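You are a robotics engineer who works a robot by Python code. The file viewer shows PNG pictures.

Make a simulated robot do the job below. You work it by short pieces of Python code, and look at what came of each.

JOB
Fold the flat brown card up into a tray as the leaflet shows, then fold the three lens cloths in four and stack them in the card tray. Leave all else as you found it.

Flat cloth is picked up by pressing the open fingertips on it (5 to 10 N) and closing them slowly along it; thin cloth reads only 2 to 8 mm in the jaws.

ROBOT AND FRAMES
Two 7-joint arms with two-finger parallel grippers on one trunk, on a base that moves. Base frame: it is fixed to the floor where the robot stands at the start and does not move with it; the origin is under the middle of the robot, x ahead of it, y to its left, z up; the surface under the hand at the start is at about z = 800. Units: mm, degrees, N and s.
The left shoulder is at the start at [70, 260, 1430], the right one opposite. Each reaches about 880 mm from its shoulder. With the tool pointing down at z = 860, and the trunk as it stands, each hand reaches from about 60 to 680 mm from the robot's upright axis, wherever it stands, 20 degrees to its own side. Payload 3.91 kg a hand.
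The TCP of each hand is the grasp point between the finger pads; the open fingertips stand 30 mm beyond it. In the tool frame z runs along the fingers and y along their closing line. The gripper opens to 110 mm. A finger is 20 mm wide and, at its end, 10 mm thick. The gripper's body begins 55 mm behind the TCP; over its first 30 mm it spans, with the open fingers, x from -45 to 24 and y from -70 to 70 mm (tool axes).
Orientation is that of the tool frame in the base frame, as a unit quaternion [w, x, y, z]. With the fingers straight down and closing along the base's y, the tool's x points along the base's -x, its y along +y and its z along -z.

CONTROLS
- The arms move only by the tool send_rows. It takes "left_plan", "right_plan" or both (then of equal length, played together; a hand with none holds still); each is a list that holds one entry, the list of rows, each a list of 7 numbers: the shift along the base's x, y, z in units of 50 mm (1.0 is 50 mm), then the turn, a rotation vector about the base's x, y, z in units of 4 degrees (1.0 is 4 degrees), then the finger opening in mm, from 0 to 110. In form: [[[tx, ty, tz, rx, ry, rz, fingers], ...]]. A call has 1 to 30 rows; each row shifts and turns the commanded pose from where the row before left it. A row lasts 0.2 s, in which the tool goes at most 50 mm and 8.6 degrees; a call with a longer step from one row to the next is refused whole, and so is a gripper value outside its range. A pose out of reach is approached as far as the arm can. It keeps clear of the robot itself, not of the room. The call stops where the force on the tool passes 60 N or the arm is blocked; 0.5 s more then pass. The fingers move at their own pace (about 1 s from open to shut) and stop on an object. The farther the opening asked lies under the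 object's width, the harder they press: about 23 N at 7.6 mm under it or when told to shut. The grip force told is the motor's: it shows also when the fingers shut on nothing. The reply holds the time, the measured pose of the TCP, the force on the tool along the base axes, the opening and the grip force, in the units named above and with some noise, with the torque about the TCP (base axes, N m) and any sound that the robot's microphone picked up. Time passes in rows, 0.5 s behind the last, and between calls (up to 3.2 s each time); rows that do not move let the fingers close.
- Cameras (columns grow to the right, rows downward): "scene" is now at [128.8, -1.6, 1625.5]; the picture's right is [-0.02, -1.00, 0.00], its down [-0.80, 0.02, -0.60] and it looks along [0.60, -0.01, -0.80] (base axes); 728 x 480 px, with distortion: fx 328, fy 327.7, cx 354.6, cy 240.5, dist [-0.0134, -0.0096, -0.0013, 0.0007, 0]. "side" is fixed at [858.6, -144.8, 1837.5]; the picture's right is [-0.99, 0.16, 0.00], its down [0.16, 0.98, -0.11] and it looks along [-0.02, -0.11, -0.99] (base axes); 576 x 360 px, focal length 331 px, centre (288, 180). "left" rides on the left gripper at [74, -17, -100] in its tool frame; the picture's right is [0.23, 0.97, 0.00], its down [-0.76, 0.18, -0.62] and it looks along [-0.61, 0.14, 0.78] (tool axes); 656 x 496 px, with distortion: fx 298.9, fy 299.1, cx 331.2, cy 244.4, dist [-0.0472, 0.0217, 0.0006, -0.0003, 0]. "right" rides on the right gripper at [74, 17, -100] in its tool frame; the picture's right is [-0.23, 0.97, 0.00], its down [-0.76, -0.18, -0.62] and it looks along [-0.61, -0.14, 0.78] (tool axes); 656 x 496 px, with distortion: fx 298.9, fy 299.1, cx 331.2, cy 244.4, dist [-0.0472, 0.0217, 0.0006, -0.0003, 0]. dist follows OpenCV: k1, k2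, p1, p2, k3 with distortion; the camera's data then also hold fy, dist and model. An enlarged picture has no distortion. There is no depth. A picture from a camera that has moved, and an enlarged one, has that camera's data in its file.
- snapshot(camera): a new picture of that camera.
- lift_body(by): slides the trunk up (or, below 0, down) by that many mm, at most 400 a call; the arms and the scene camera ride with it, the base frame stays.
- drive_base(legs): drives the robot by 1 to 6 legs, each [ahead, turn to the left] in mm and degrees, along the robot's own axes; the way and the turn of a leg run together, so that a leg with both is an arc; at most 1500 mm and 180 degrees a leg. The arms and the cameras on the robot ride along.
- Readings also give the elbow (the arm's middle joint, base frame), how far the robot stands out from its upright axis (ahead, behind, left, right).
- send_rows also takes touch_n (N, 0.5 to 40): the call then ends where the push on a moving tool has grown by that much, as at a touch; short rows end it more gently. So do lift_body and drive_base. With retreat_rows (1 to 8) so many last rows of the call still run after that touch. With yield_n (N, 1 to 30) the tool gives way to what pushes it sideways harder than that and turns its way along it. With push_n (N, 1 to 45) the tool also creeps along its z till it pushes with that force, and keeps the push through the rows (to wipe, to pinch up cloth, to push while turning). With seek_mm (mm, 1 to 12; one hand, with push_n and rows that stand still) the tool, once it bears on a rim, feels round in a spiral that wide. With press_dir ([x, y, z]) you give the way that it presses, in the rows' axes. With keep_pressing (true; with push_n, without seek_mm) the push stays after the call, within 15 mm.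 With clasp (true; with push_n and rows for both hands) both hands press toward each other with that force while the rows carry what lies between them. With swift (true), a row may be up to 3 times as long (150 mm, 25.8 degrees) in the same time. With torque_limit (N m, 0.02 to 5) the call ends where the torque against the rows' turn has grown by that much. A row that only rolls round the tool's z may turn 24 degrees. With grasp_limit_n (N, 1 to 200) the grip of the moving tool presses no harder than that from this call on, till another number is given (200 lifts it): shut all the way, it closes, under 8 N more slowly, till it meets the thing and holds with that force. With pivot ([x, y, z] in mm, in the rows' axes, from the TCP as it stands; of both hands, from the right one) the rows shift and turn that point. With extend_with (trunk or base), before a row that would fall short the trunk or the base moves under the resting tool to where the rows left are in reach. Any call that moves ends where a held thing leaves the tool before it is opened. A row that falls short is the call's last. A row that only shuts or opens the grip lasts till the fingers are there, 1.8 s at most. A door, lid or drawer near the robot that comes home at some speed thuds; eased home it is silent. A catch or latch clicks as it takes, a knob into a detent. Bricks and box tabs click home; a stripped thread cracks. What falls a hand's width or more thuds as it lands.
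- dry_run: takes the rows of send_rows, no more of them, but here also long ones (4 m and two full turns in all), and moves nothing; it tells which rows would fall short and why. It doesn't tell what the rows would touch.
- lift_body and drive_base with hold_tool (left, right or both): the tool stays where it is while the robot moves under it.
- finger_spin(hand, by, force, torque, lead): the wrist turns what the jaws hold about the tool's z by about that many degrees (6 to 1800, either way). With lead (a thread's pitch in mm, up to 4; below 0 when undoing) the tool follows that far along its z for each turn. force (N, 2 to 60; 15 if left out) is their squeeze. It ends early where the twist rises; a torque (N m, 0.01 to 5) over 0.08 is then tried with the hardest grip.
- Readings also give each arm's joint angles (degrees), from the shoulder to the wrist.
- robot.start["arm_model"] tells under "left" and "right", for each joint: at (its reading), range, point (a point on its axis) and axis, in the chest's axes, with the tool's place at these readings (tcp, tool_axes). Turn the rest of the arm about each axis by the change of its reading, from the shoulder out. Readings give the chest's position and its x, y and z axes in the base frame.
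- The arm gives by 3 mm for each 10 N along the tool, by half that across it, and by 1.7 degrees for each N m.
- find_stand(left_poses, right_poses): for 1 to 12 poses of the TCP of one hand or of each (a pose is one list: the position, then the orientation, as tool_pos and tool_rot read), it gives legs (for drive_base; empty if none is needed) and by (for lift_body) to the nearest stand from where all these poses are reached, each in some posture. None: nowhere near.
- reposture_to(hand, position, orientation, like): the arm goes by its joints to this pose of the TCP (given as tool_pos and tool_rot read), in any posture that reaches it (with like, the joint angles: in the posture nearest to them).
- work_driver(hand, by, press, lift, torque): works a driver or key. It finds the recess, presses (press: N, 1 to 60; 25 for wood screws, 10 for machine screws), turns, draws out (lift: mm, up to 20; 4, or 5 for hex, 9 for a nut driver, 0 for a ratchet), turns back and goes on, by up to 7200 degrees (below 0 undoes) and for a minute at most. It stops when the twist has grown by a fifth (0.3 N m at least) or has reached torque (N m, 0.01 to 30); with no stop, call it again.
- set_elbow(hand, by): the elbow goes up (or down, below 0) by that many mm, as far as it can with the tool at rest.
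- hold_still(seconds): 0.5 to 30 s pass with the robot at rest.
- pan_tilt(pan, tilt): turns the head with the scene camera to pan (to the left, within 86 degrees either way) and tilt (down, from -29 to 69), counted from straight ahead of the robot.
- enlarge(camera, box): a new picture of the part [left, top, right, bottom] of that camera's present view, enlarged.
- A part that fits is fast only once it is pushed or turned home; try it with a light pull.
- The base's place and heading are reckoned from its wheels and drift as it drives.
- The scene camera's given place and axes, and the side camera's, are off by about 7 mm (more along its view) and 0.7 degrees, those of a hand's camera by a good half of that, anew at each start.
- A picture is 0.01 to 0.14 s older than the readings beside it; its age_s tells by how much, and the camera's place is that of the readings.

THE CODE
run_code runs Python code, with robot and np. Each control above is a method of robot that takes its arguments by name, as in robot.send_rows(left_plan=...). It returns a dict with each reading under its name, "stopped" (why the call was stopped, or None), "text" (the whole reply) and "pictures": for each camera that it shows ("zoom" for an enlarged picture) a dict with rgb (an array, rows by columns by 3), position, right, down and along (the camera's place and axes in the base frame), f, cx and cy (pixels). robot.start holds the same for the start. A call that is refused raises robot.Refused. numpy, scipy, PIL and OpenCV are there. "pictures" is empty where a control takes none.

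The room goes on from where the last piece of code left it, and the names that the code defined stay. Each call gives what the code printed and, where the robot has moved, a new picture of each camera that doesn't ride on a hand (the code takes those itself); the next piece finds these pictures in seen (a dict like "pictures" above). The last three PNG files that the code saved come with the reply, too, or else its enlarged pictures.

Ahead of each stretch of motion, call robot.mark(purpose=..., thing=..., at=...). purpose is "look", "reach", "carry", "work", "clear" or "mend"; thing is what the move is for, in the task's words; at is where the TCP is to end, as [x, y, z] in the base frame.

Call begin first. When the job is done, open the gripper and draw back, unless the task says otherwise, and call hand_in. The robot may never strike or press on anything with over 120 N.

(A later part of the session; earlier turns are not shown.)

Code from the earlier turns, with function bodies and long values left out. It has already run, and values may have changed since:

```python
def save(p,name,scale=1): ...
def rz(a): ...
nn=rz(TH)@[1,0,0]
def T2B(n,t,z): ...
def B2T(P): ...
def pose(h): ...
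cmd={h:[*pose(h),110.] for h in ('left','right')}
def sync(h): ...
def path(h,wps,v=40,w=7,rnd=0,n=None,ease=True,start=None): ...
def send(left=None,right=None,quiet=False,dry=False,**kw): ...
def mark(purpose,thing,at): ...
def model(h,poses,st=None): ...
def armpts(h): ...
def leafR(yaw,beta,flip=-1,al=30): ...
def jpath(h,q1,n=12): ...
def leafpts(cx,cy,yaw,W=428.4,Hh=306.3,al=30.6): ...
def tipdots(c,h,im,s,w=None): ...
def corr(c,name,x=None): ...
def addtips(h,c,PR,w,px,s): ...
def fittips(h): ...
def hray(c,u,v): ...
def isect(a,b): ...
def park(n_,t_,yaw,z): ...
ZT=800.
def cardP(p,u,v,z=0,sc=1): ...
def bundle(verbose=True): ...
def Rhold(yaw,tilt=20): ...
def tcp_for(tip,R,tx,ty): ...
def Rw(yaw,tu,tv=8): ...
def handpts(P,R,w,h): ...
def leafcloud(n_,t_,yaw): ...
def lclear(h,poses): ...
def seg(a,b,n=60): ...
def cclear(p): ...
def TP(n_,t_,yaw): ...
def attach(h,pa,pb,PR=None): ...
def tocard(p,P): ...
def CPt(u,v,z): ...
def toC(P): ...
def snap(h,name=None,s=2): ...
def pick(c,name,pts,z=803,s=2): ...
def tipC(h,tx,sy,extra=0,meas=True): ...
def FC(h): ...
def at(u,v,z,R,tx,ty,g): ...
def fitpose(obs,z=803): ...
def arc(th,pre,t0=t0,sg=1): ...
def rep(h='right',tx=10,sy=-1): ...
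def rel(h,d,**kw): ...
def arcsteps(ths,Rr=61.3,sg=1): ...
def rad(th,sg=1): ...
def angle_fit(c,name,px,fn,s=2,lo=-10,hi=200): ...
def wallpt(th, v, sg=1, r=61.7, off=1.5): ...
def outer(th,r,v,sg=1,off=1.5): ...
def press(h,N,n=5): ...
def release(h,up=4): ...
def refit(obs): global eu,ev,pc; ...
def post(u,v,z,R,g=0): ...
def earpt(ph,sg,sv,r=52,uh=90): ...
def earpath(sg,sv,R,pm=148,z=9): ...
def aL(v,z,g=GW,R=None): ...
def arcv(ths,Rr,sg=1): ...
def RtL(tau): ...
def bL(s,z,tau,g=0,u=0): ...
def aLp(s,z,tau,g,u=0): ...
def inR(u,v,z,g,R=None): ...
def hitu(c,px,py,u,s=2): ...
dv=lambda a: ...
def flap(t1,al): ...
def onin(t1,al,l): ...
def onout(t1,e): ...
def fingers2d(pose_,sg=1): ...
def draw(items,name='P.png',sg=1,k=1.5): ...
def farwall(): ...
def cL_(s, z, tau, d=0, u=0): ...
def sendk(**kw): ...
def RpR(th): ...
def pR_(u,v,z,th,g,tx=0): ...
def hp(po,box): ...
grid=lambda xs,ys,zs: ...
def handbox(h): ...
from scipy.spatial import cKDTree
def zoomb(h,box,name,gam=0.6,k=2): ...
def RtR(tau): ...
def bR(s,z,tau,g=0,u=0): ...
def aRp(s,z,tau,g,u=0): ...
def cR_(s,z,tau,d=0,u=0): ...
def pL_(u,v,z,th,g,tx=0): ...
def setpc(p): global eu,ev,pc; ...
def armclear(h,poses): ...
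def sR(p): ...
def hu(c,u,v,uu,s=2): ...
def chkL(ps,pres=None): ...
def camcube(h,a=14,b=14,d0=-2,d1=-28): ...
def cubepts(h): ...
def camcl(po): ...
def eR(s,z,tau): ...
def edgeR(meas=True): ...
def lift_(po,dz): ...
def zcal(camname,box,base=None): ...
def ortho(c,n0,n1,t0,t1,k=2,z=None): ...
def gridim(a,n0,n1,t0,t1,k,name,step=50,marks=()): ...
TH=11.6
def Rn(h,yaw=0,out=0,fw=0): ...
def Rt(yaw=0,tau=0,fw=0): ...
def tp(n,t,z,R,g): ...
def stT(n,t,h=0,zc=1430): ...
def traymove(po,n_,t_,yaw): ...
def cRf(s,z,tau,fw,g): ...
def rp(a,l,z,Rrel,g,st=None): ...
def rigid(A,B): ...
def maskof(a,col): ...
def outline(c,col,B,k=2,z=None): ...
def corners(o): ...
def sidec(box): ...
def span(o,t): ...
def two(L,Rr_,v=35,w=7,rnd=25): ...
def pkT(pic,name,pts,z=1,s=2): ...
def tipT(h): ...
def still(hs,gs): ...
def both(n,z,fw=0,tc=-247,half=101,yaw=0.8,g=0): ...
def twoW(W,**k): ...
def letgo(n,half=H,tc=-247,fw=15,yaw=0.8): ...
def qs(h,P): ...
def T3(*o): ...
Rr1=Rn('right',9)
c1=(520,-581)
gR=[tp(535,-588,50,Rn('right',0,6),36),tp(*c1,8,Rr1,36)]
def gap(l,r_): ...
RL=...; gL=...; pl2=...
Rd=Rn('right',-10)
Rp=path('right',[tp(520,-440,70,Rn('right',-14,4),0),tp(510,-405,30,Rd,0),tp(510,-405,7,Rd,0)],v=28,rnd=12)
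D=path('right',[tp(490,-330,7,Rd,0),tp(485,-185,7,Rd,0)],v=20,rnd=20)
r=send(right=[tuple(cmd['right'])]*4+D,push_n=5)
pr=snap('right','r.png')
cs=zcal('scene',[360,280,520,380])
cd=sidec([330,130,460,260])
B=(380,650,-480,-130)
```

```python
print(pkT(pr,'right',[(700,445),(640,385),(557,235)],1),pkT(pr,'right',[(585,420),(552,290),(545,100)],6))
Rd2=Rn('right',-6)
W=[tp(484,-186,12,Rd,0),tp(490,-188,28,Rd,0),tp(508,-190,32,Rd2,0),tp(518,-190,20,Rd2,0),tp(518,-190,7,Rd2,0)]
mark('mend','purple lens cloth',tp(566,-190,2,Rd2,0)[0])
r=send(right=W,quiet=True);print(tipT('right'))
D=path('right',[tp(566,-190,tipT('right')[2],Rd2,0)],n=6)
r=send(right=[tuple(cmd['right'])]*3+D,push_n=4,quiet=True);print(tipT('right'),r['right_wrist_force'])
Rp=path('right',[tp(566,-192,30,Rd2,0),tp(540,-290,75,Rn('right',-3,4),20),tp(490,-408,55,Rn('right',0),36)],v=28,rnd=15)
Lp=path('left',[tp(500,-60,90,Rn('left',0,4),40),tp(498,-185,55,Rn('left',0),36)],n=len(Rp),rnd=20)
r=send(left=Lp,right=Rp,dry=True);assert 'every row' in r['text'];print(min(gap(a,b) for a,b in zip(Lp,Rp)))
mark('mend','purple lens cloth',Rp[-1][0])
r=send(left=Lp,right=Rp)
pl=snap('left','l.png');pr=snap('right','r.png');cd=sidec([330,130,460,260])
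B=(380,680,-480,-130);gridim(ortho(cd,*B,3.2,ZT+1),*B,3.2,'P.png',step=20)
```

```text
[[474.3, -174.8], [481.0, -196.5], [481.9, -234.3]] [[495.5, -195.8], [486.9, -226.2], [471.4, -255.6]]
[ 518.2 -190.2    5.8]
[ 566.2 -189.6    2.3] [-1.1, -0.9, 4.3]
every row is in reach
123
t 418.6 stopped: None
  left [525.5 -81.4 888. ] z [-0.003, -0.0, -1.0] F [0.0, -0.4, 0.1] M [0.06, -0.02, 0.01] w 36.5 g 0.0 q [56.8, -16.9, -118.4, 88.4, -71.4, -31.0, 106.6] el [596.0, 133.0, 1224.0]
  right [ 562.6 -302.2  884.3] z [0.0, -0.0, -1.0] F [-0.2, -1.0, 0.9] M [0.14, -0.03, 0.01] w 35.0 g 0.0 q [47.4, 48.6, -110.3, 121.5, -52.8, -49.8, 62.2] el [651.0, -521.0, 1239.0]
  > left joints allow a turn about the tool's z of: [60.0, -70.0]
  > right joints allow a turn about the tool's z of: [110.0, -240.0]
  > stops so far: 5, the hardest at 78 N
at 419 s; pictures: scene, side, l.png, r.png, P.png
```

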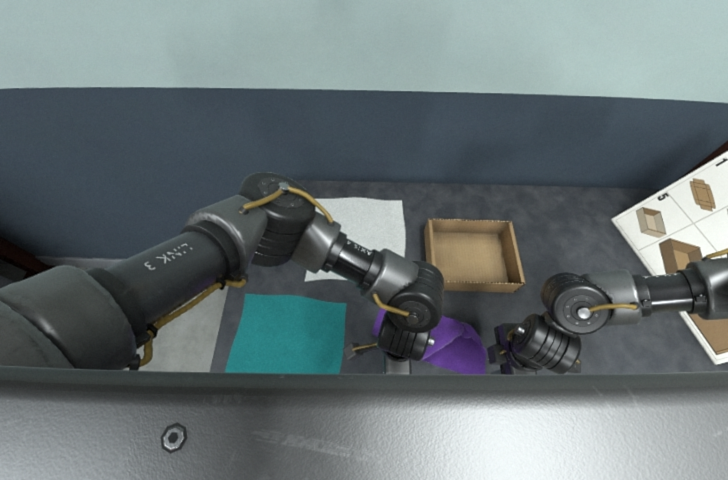

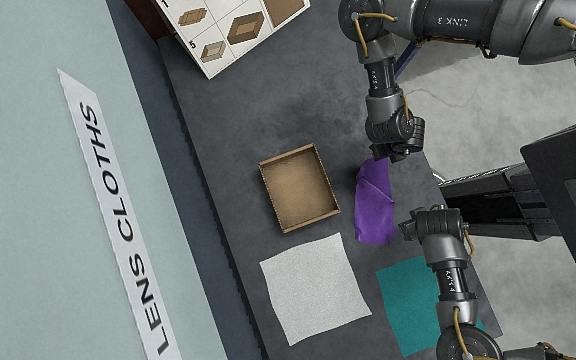

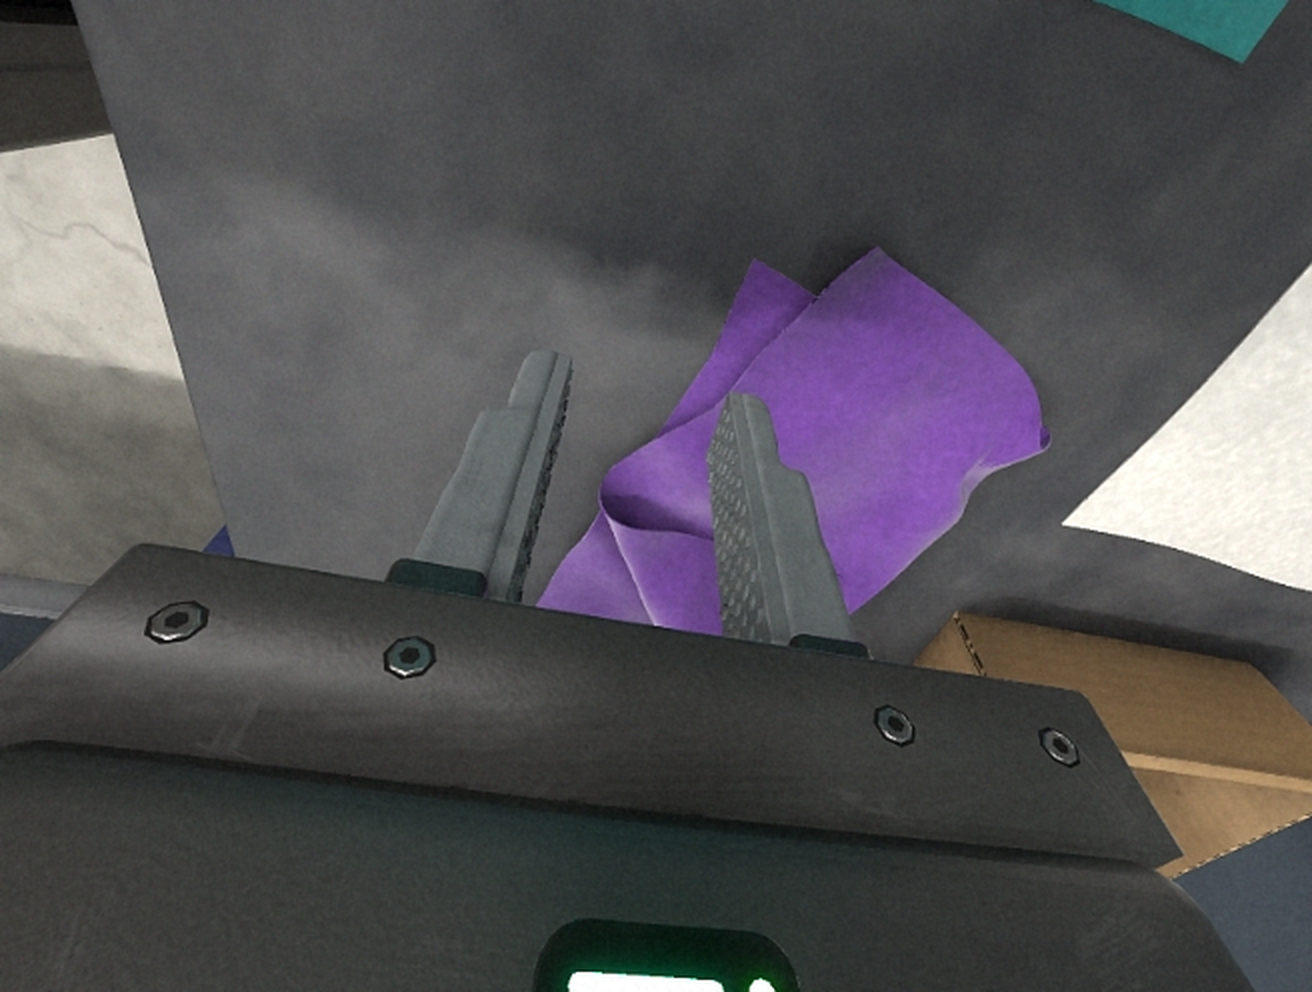

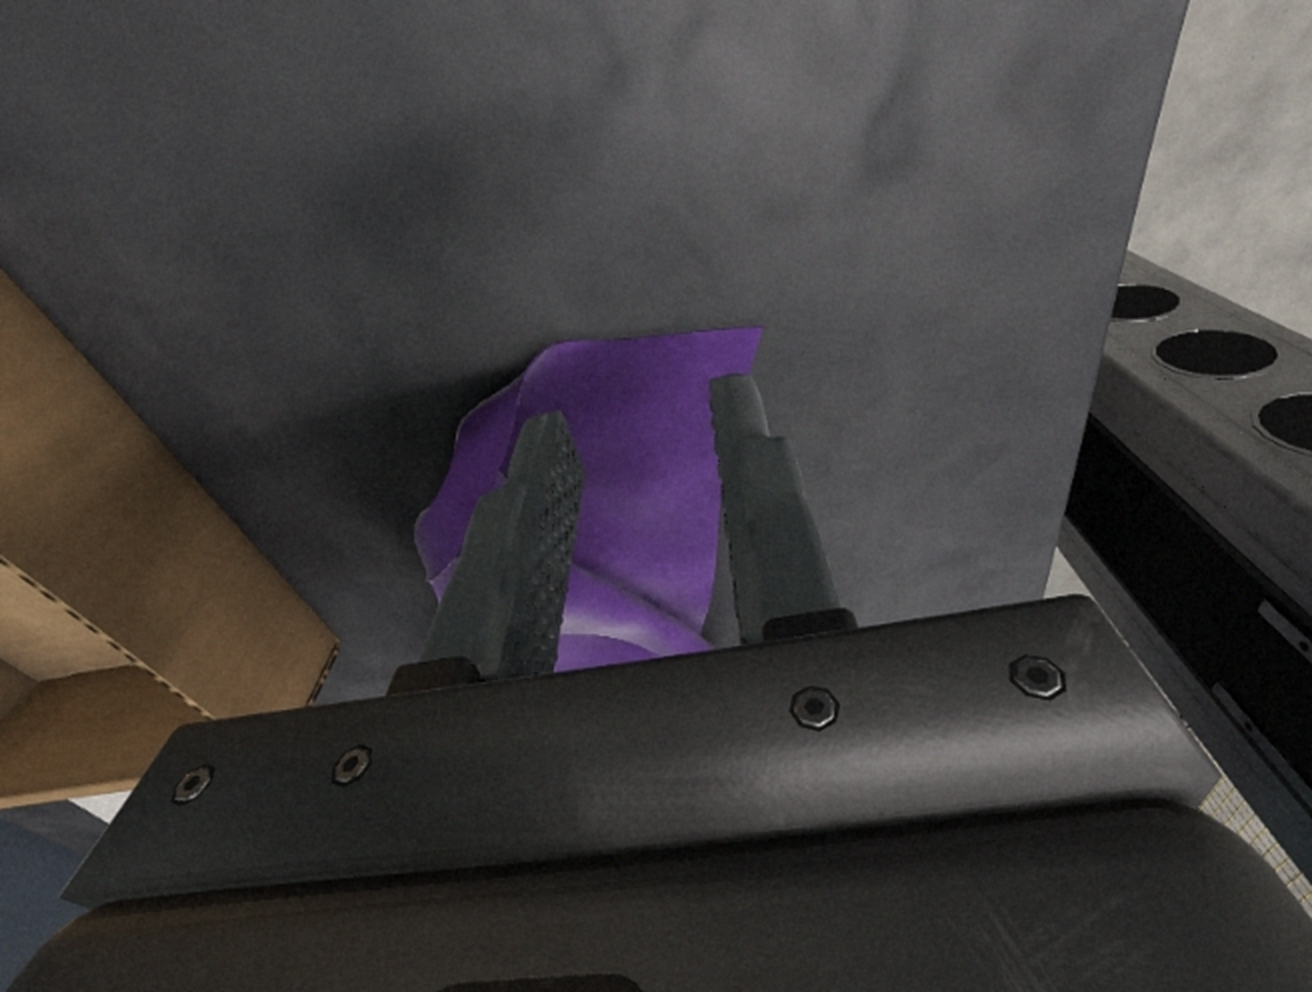

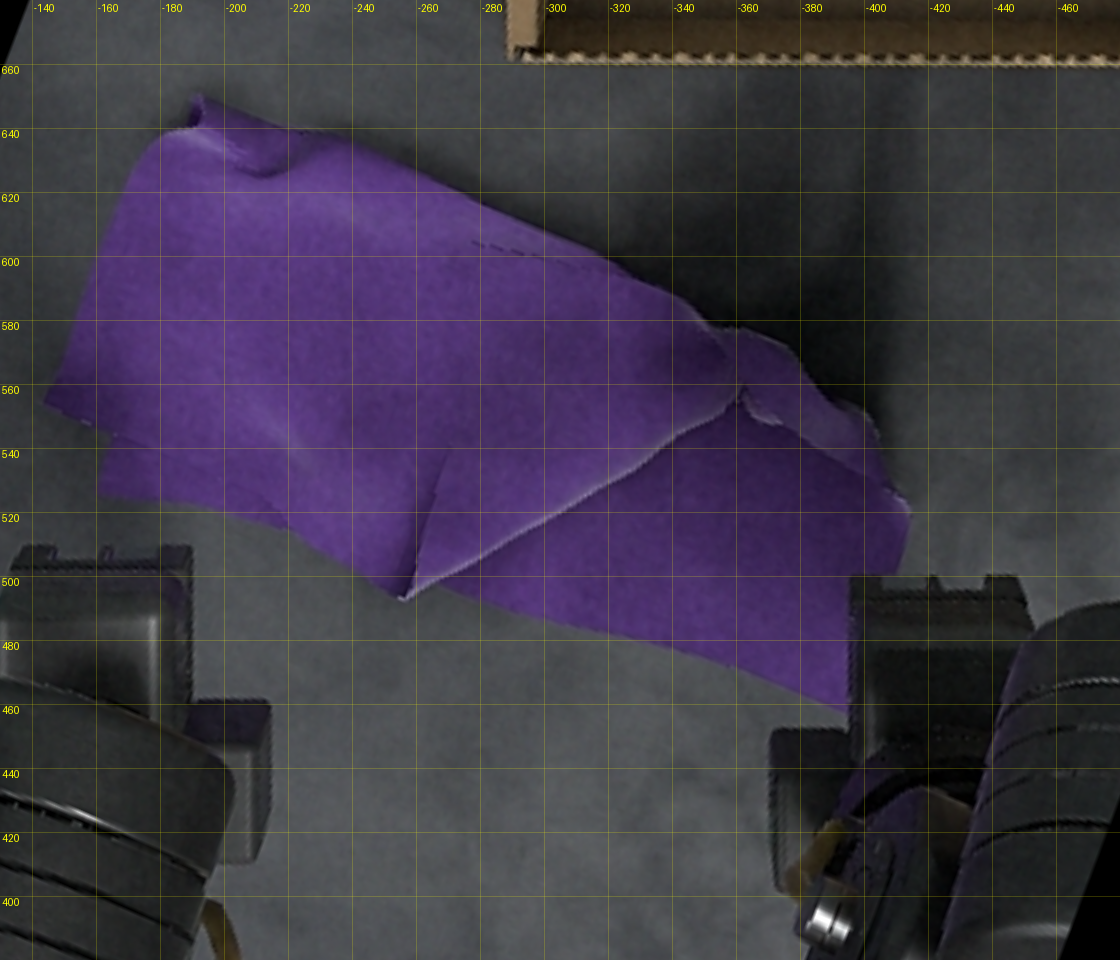

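```python
cl_=corr(pl,'left')
print('c4',pkT(pl,'left',[(754,260),(712,360),(670,425)],1),'layer3 edge z8',pkT(pl,'left',[(817,297),(770,345),(735,385)],8),'z3',pkT(pl,'left',[(817,297),(770,345),(735,385)],3))
print('c1',pkT(pr,'right',[(763,327),(560,343),(716,560)],1))
def both2(n,z,fw=0,out=0,tc=-245,half=112,yaw=0,g=0):
    d=np.array([np.sin(np.radians(yaw)),-np.cos(np.radians(yaw))])*half
    return tp(n-d[0],tc-d[1],z,Rn('left',yaw,out,fw),g),tp(n+d[0],tc+d[1],z,Rn('right',yaw,out,fw),g)
for fw,out in ((0,12),(-20,8),(-30,0),(15,8)):
    W=[both2(540,100,fw/2,out/2,yaw=-8),both2(635,255,fw,out),both2(600,205,fw,out),both2(520,120,fw,out),both2(410,6,fw*.6,out/2)]
    for i,h in enumerate(('left','right')): print(fw,out,h,[np.round(q).astype(int).tolist()[1::2]+[int(q[4]),int(q[6]),round(float(e))] for q,e,*_ in model(h,[w_[i] for w_ in W])])
```

```text
c4 [[525.3, -160.8], [522.3, -195.8], [514.9, -224.1]] layer3 edge z8 [[545.8, -164.9], [537.3, -183.1], [530.9, -199.4]] z3 [[547.6, -166.4], [538.8, -185.1], [532.2, -201.9]]
c1 [[453.3, -403.7], [517.3, -413.3], [485.9, -305.2]]
0 12 left [[-3, 102, -29, -65, 93, 0], [5, 113, -14, -70, 104, 0], [3, 114, -22, -68, 105, 0], [0, 113, -37, -65, 105, 0], [-7, 98, -49, -59, 102, 0]]
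0 12 right [[45, 127, -45, -59, 80, 0], [51, 132, -13, -70, 79, 0], [51, 132, -23, -65, 76, 0], [52, 130, -41, -52, 63, 0], [46, 118, -56, -22, 39, 0]]
-20 8 left [[-8, 106, -41, -70, 103, 0], [-8, 122, -34, -82, 128, 0], [-12, 121, -41, -82, 133, 0], [-21, 115, -52, -83, 145, 0], [-22, 96, -54, -67, 129, 0]]
-20 8 right [[40, 130, -61, -65, 91, 0], [33, 143, -49, -37, 87, 1], [35, 142, -60, -34, 80, 0], [56, 135, -70, 21, -5, 0], [45, 117, -65, 36, -10, 0]]
-30 0 left [[-14, 104, -44, -78, 114, 0], [-22, 121, -31, -83, 146, 4], [-22, 118, -38, -83, 145, 12], [-22, 110, -51, -83, 143, 23], [-22, 90, -59, -83, 134, 2]]
-30 0 right [[21, 131, -66, -83, 133, 0], [13, 143, -61, -65, 128, 21], [11, 143, -69, -83, 147, 14], [33, 134, -95, -34, 72, 0], [10, 113, -85, -83, 140, 1]]
15 8 left [[-4, 96, -19, -67, 89, 0], [3, 99, 5, -74, 94, 0], [3, 101, -2, -72, 96, 0], [2, 103, -16, -66, 97, 0], [-6, 94, -37, -60, 97, 0]]
15 8 right [[43, 123, -33, -63, 83, 0], [44, 119, 4, -77, 77, 0], [45, 121, -4, -73, 76, 0], [45, 122, -20, -64, 73, 0], [41, 115, -46, -44, 59, 0]]
at 419 s; pictures: none, as the robot has not moved
```

```python
RL=Rn('left',-10,0,-4);RR=Rn('right',-16);G3=32
pl2=two([tp(522,-178,25,RL,0),tp(529,-178,9,RL,0),tp(530,-178,4,RL,0)],[tp(481.5,-394,25,RR,G3),tp(481.5,-394,6,RR,G3)],v=12,rnd=4)
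r=send(**pl2,dry=True);assert 'every row' in r['text']
mark('mend','purple lens cloth',pl2['left'][-1][0])
r=send(**pl2,quiet=True);print(tipT('left'),tipT('right'),r['left_gripper_width'])
sync('left');sync('right');P0=cmd['left'][0].copy();d=rz(TH-10)@[1,0,0]
Lp=[(P0,RL,0)]*3+[(P0+d*(g/2)+[0,0,g/2*.07],RL,g) for g in (14,20,26,32,32)]
r=send(left=Lp,right=[tuple(cmd['right'])]*len(Lp),push_n=5,keep_pressing=True)
print(tipT('left'),tipT('right'))
pl=snap('left','l.png');pr=snap('right','r.png')
```

```text
every row is in reach
[ 530.5 -177.6    7.4] [ 481.9 -394.     6.1] 0.0
t 422.9 stopped: None
  left [568.4 -67.3 832.5] z [0.071, 0.004, -0.997] F [-0.9, -0.4, 5.0] M [0.03, 0.11, 0.0] w 32.5 g 0.5 q [51.9, -13.7, -118.8, 75.4, -61.8, -35.1, 79.0] el [579.0, 149.0, 1196.0]
  right [ 550.7 -289.6  831.6] z [0.003, -0.0, -1.0] F [0.1, -0.8, 2.7] M [0.09, -0.05, 0.01] w 31.9 g 0.1 q [40.9, 44.8, -110.1, 111.9, -42.5, -50.2, 68.2] el [636.0, -505.0, 1205.0]
  > left joints allow a turn about the tool's z of: [70.0, -240.0]
  > right joints allow a turn about the tool's z of: [110.0, -250.0]
  > stops so far: 5, the hardest at 78 N
[ 545.4 -180.5    2.6] [ 481.3 -394.4    1.6]
at 423 s; pictures: scene, side, l.png, r.png
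```

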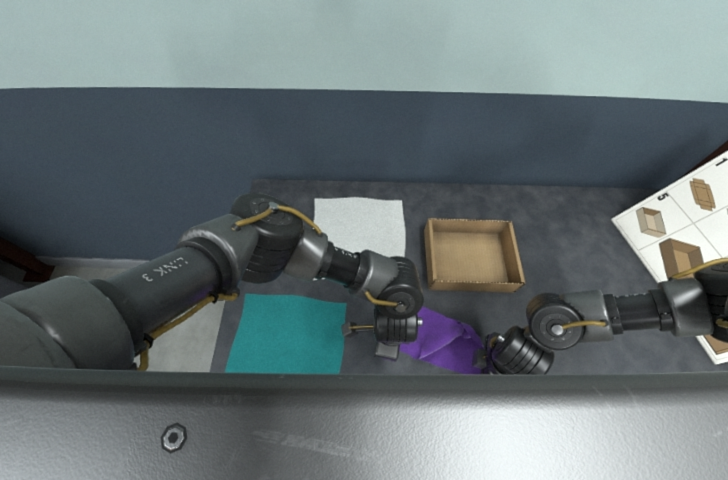

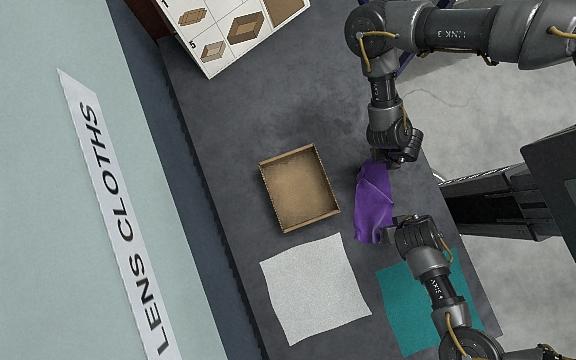

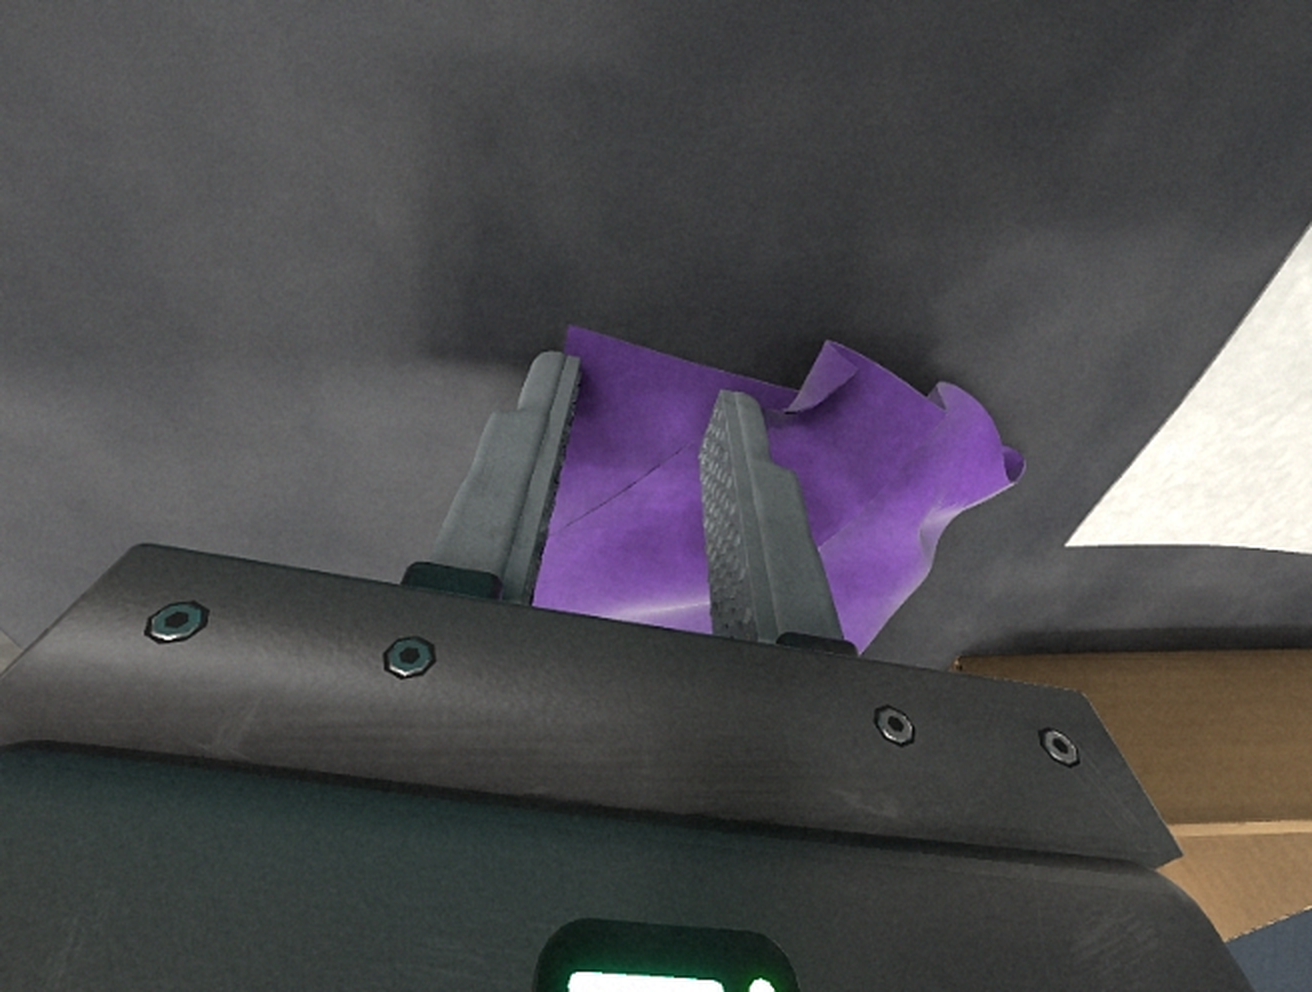

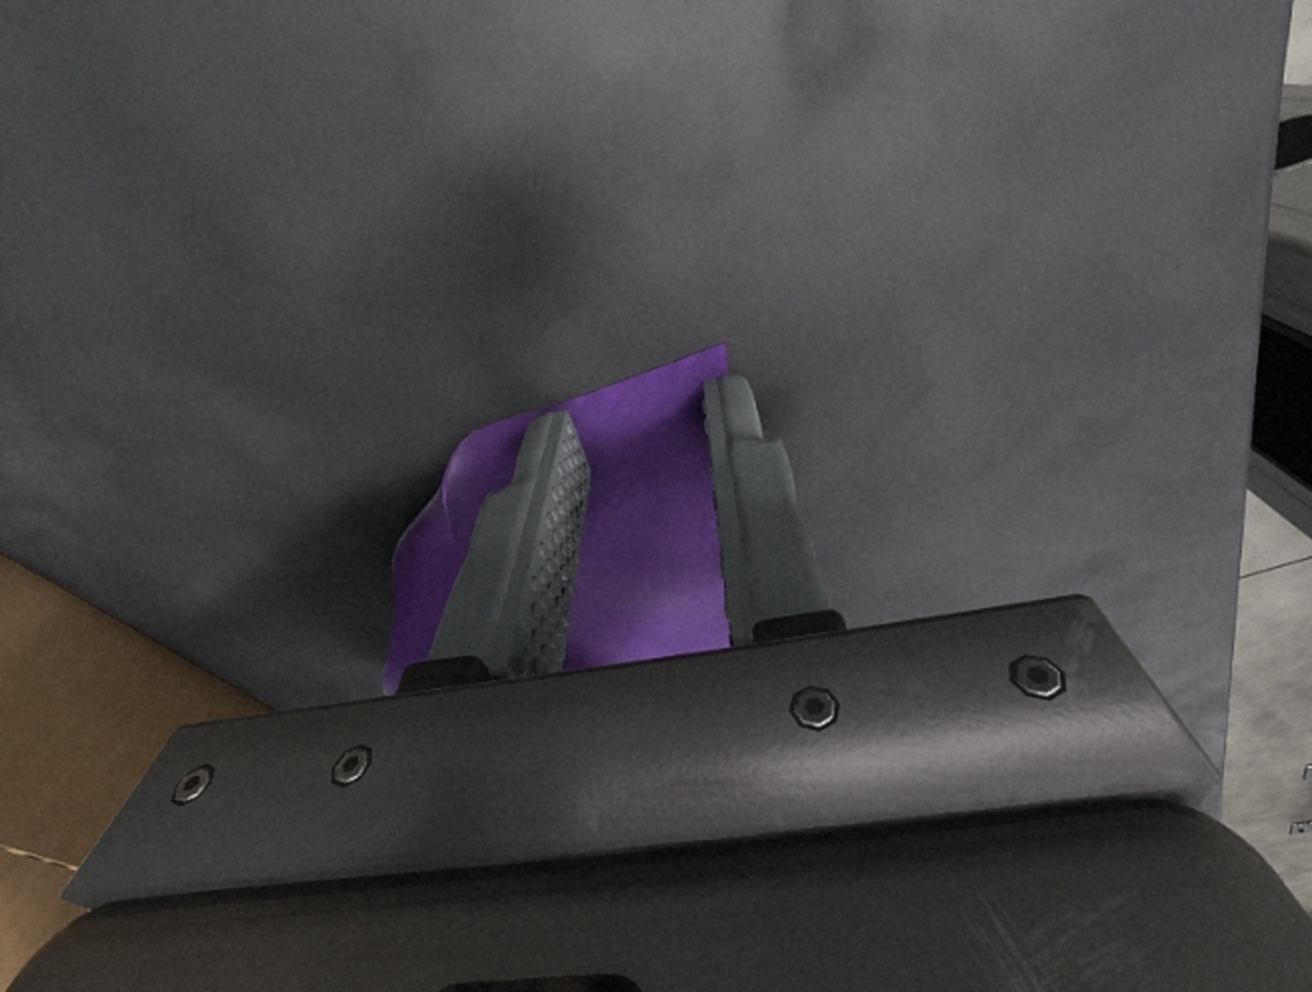

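```python
sync('left');sync('right')
near=tipT('left')[:2]-16*np.array([np.cos(np.radians(-10)),np.sin(np.radians(-10))]);print(near)
def nf(g,fw,dz=0):   # pose with the near finger's pad edge kept in place
    R=Rn('left',-10,0,fw);y=R[:,1]*np.sign(R[:,1]@nn)
    return (T2B(*near,ZT+1.5+dz)+y*g/2-R@[0,0,30],R,g)
Lp=[nf(32,-2),nf(32,0),nf(38,0),nf(44,0),nf(50,0),nf(50,0),nf(50,-4,.3),nf(50,-9,.9),nf(42,-9,.9),nf(34,-9,.9),nf(28,-9,.9),nf(28,-9,.9)]
r=send(left=Lp,push_n=5,keep_pressing=True)
print(tipT('left'))
pl=snap('left','l.png');zoomb('left',[240,140,460,300],'z.png',0.7,2)
```

```text
[ 529.64 -177.72]
t 425.8 stopped: None
  left [564.5 -67.  833.4] z [0.154, 0.007, -0.988] F [0.5, -0.4, 0.2] M [0.1, 0.0, 0.01] w 27.6 g 0.0 q [50.9, -13.5, -119.8, 78.4, -61.9, -42.1, 81.9] el [575.0, 150.0, 1190.1]
  > left joints allow a turn about the tool's z of: [60.0, -250.0]
  > stops so far: 5, the hardest at 78 N
[ 544.1 -179.9    3.8]
at 426 s; pictures: scene, side, l.png, z.png
```

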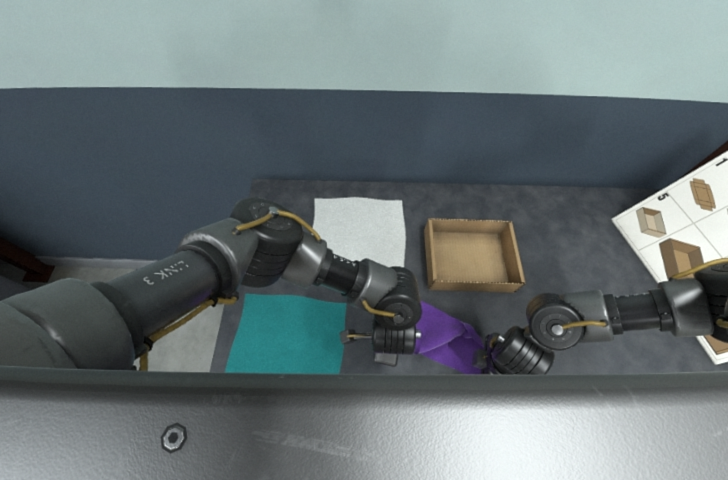

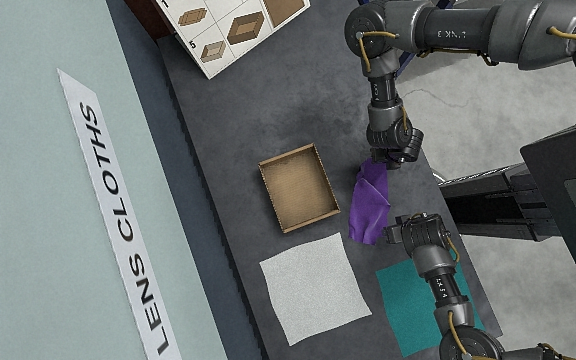

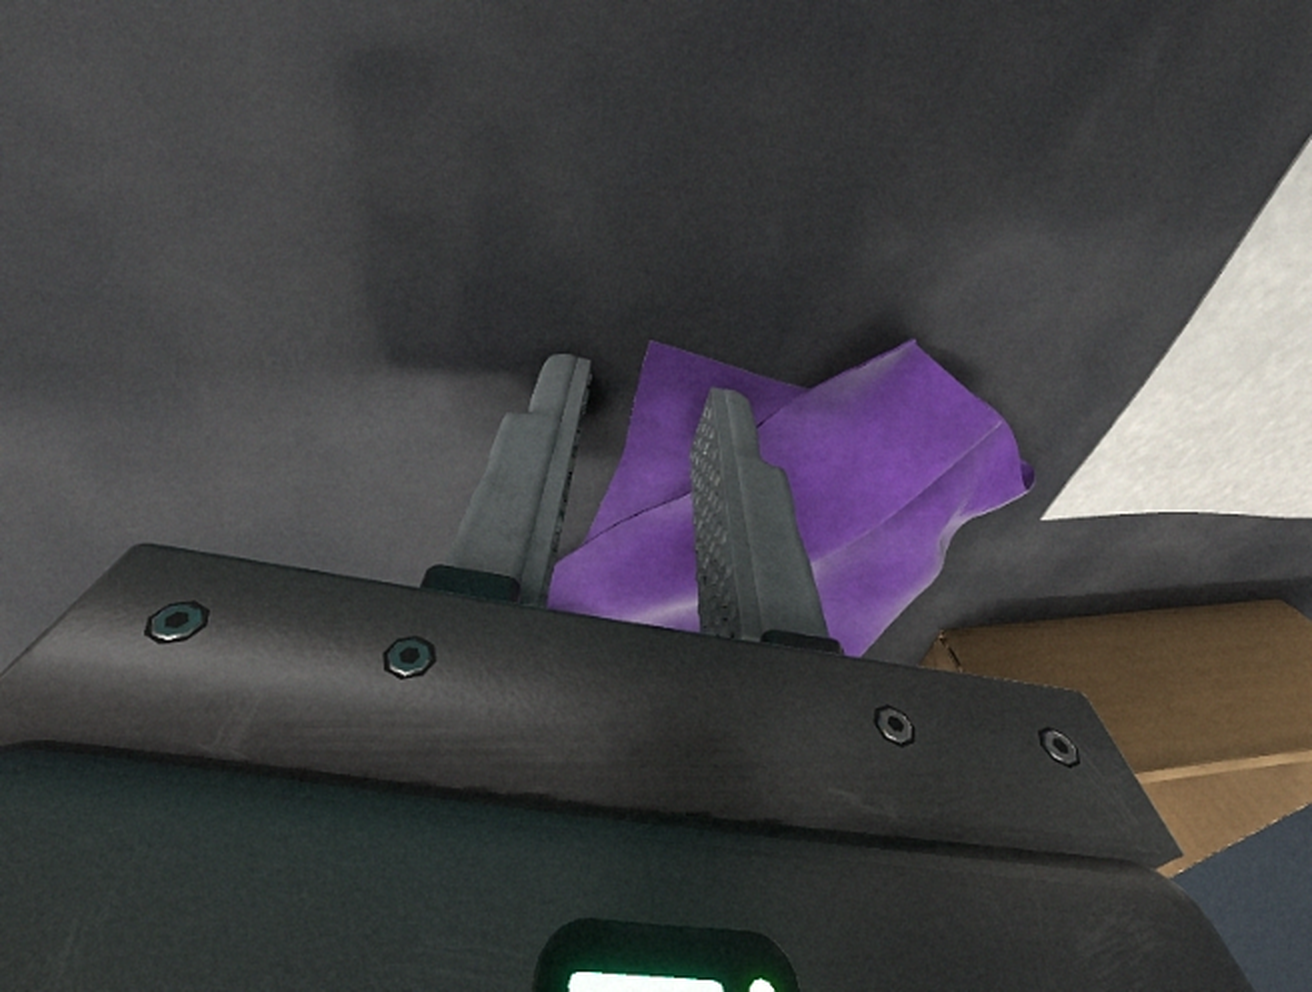

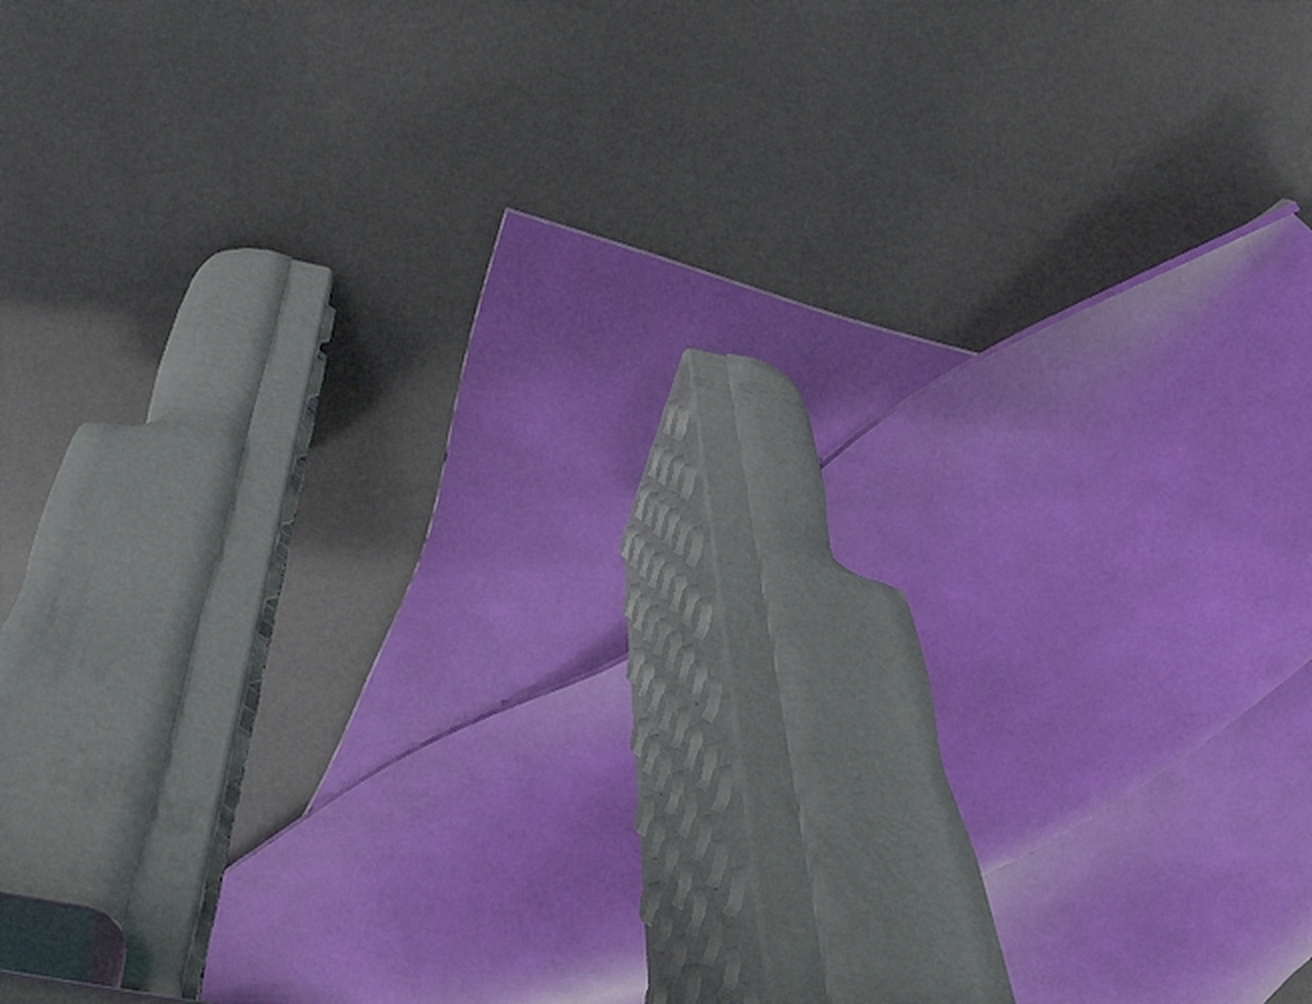

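```python
print('c4',pkT(pl,'left',[(650,341),(625,450),(590,535)],1),'layer 3 edge',pkT(pl,'left',[(810,388),(760,425),(690,493),(640,513)],3))
for sy in (-1,1):
    P,R=pose('left');print([ (B2T(P+R@[tx,sy*(13.8+e),30])[:2]).round(1).tolist() for tx in (-10,10) for e in (0,7)])
```

```text
c4 [[544.8, -163.7], [539.9, -194.7], [530.5, -225.1]] layer 3 edge [[586.1, -175.9], [574.8, -186.8], [558.3, -209.1], [544.5, -215.6]]
[[528.9, -187.4], [522.1, -186.2], [532.3, -167.7], [525.5, -166.5]]
[[555.8, -192.1], [562.6, -193.2], [559.2, -172.3], [566.0, -173.5]]
at 426 s; pictures: none, as the robot has not moved
```

```python
RL=Rn('left',-13)
Lp=[tp(546,-178,9,Rn('left',-11,0,-6),24),tp(555,-172,9,Rn('left',-12,0,-2),23),tp(558.5,-171,5,RL,23),tp(558.5,-171,3,RL,23)]
r=send(left=Lp,quiet=True);print(tipT('left'),r['left_gripper_width'])
sync('left');sync('right')
r=send(left=still(('left',),[23]*5+[23,19,15,0,0,0])['left'],right=still(('right',),[32]*4+[27,23,19,15,0,0,0])['right'],push_n=7)
print(tipT('left'),tipT('right'))
pl=snap('left','l.png');pr=snap('right','r.png')
```

```text
[ 559.5 -171.2    1.7] 23.6
t 431.0 stopped: None
  left [581.6 -55.2 831.5] z [0.003, -0.009, -1.0] F [0.7, -1.2, 4.7] M [0.01, -0.03, -0.01] w 0.0 g 14.4 q [53.0, -11.9, -116.9, 73.2, -61.3, -29.5, 71.5] el [584.0, 162.0, 1199.0]
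  right [ 550.4 -289.3  831.5] z [0.006, -0.0, -1.0] F [-0.2, -1.1, 7.5] M [0.07, -0.02, 0.01] w 0.0 g 17.5 q [40.6, 45.0, -109.9, 112.0, -42.1, -50.6, 67.6] el [634.0, -506.0, 1204.0]
  > left joints allow a turn about the tool's z of: [90.0, -240.0]
  > right joints allow a turn about the tool's z of: [120.0, -250.0]
  > stops so far: 5, the hardest at 78 N
[ 558.7 -171.3    1.5] [ 481.2 -394.1    1.5]
at 431 s; pictures: scene, side, l.png, r.png
```

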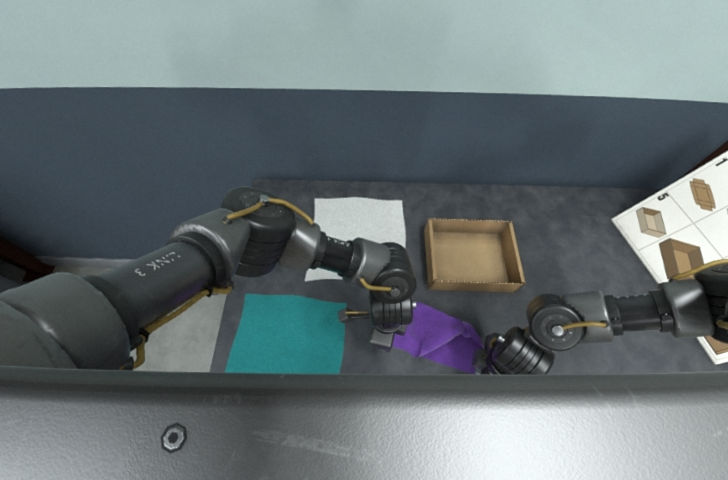

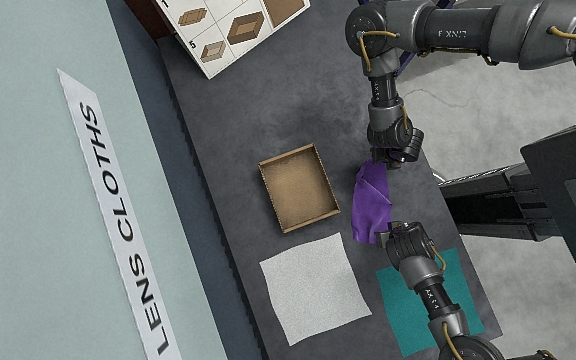

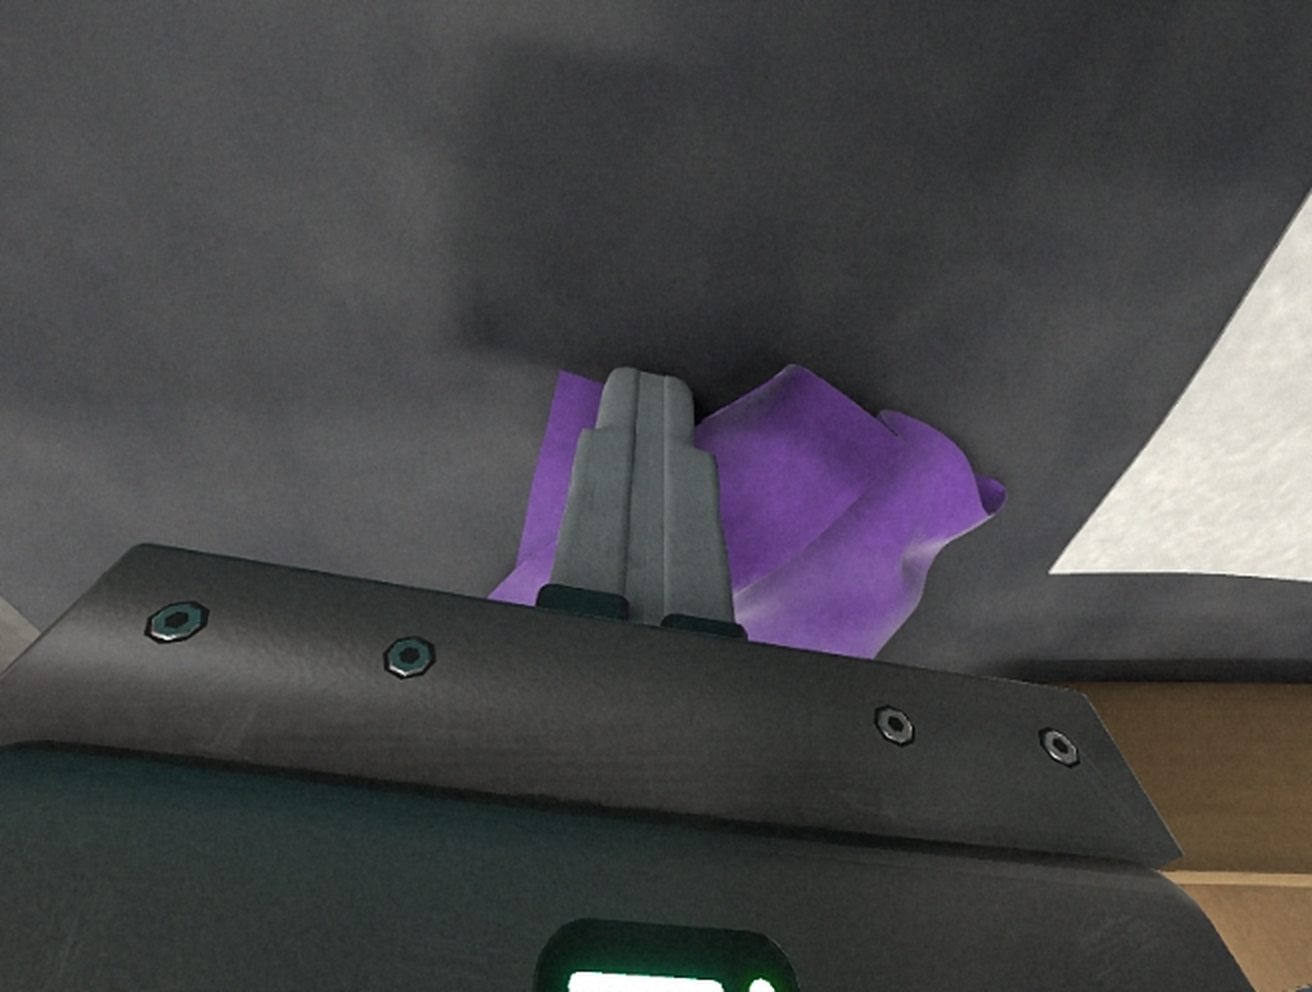

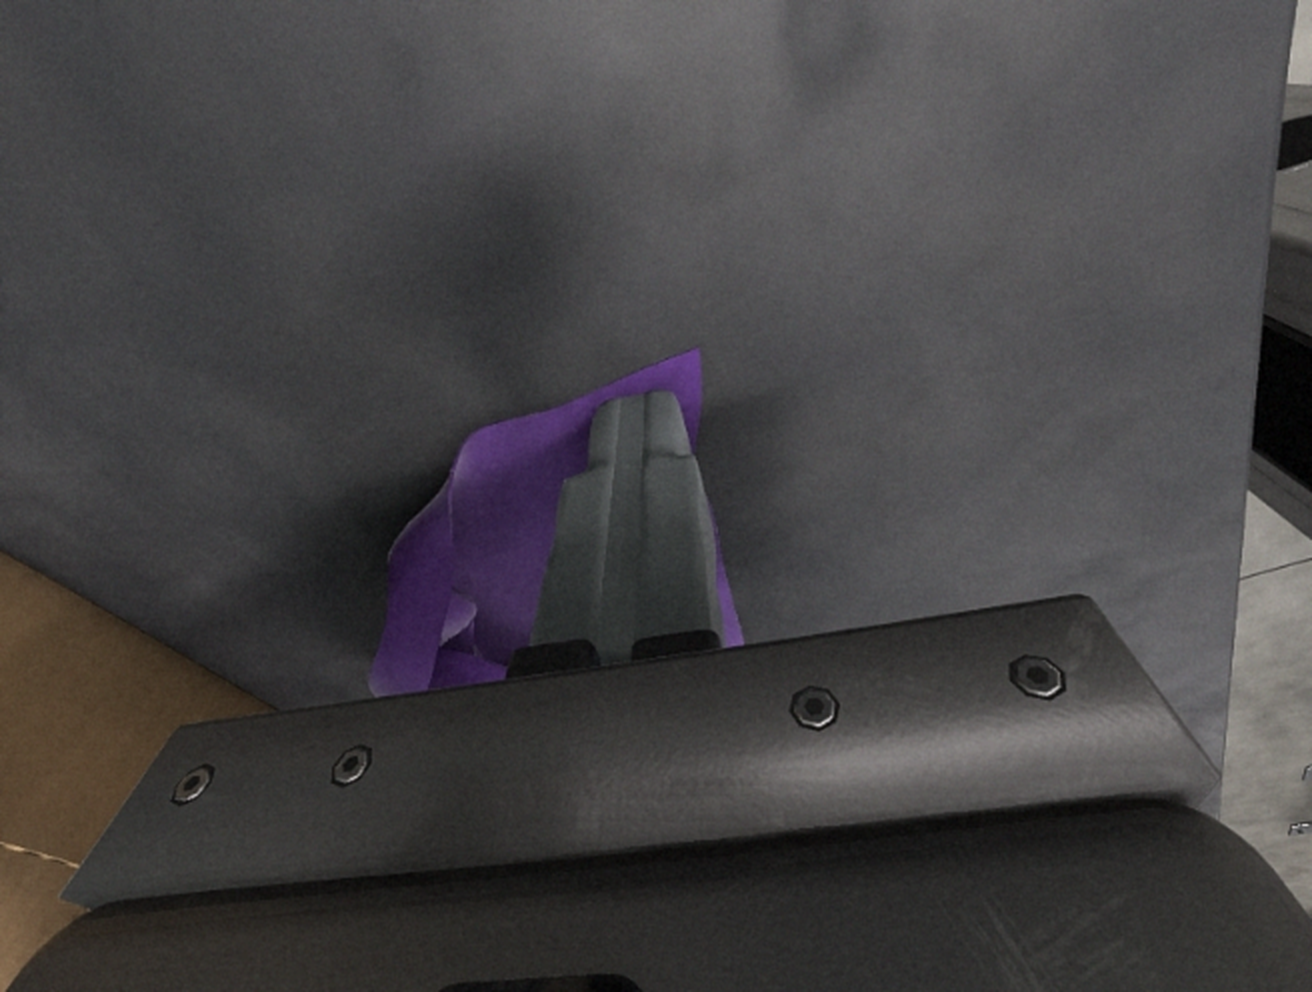

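```python
print('c4',pkT(pl,'left',[(559,371),(535,480),(520,565)],1),'l3',pkT(pl,'left',[(700,425),(555,545)],3))
print('c1',pkT(pr,'right',[(699,348),(475,430),(742,640),(697,440)],1),'rim',pkT(pr,'right',[(452,475),(455,590),(475,650)],5))
cd=sidec([330,130,460,260]);B=(420,680,-460,-130);gridim(ortho(cd,*B,3.6,ZT+1),*B,3.6,'P.png',step=20)
```

```text
c4 [[538.7, -161.9], [529.0, -194.5], [520.2, -227.5]] l3 [[572.3, -175.5], [532.3, -217.0]]
c1 [[458.9, -405.9], [517.7, -413.4], [494.0, -304.4], [470.7, -383.8]] rim [[529.3, -407.2], [558.1, -373.3], [572.4, -347.3]]
at 431 s; pictures: P.png
```

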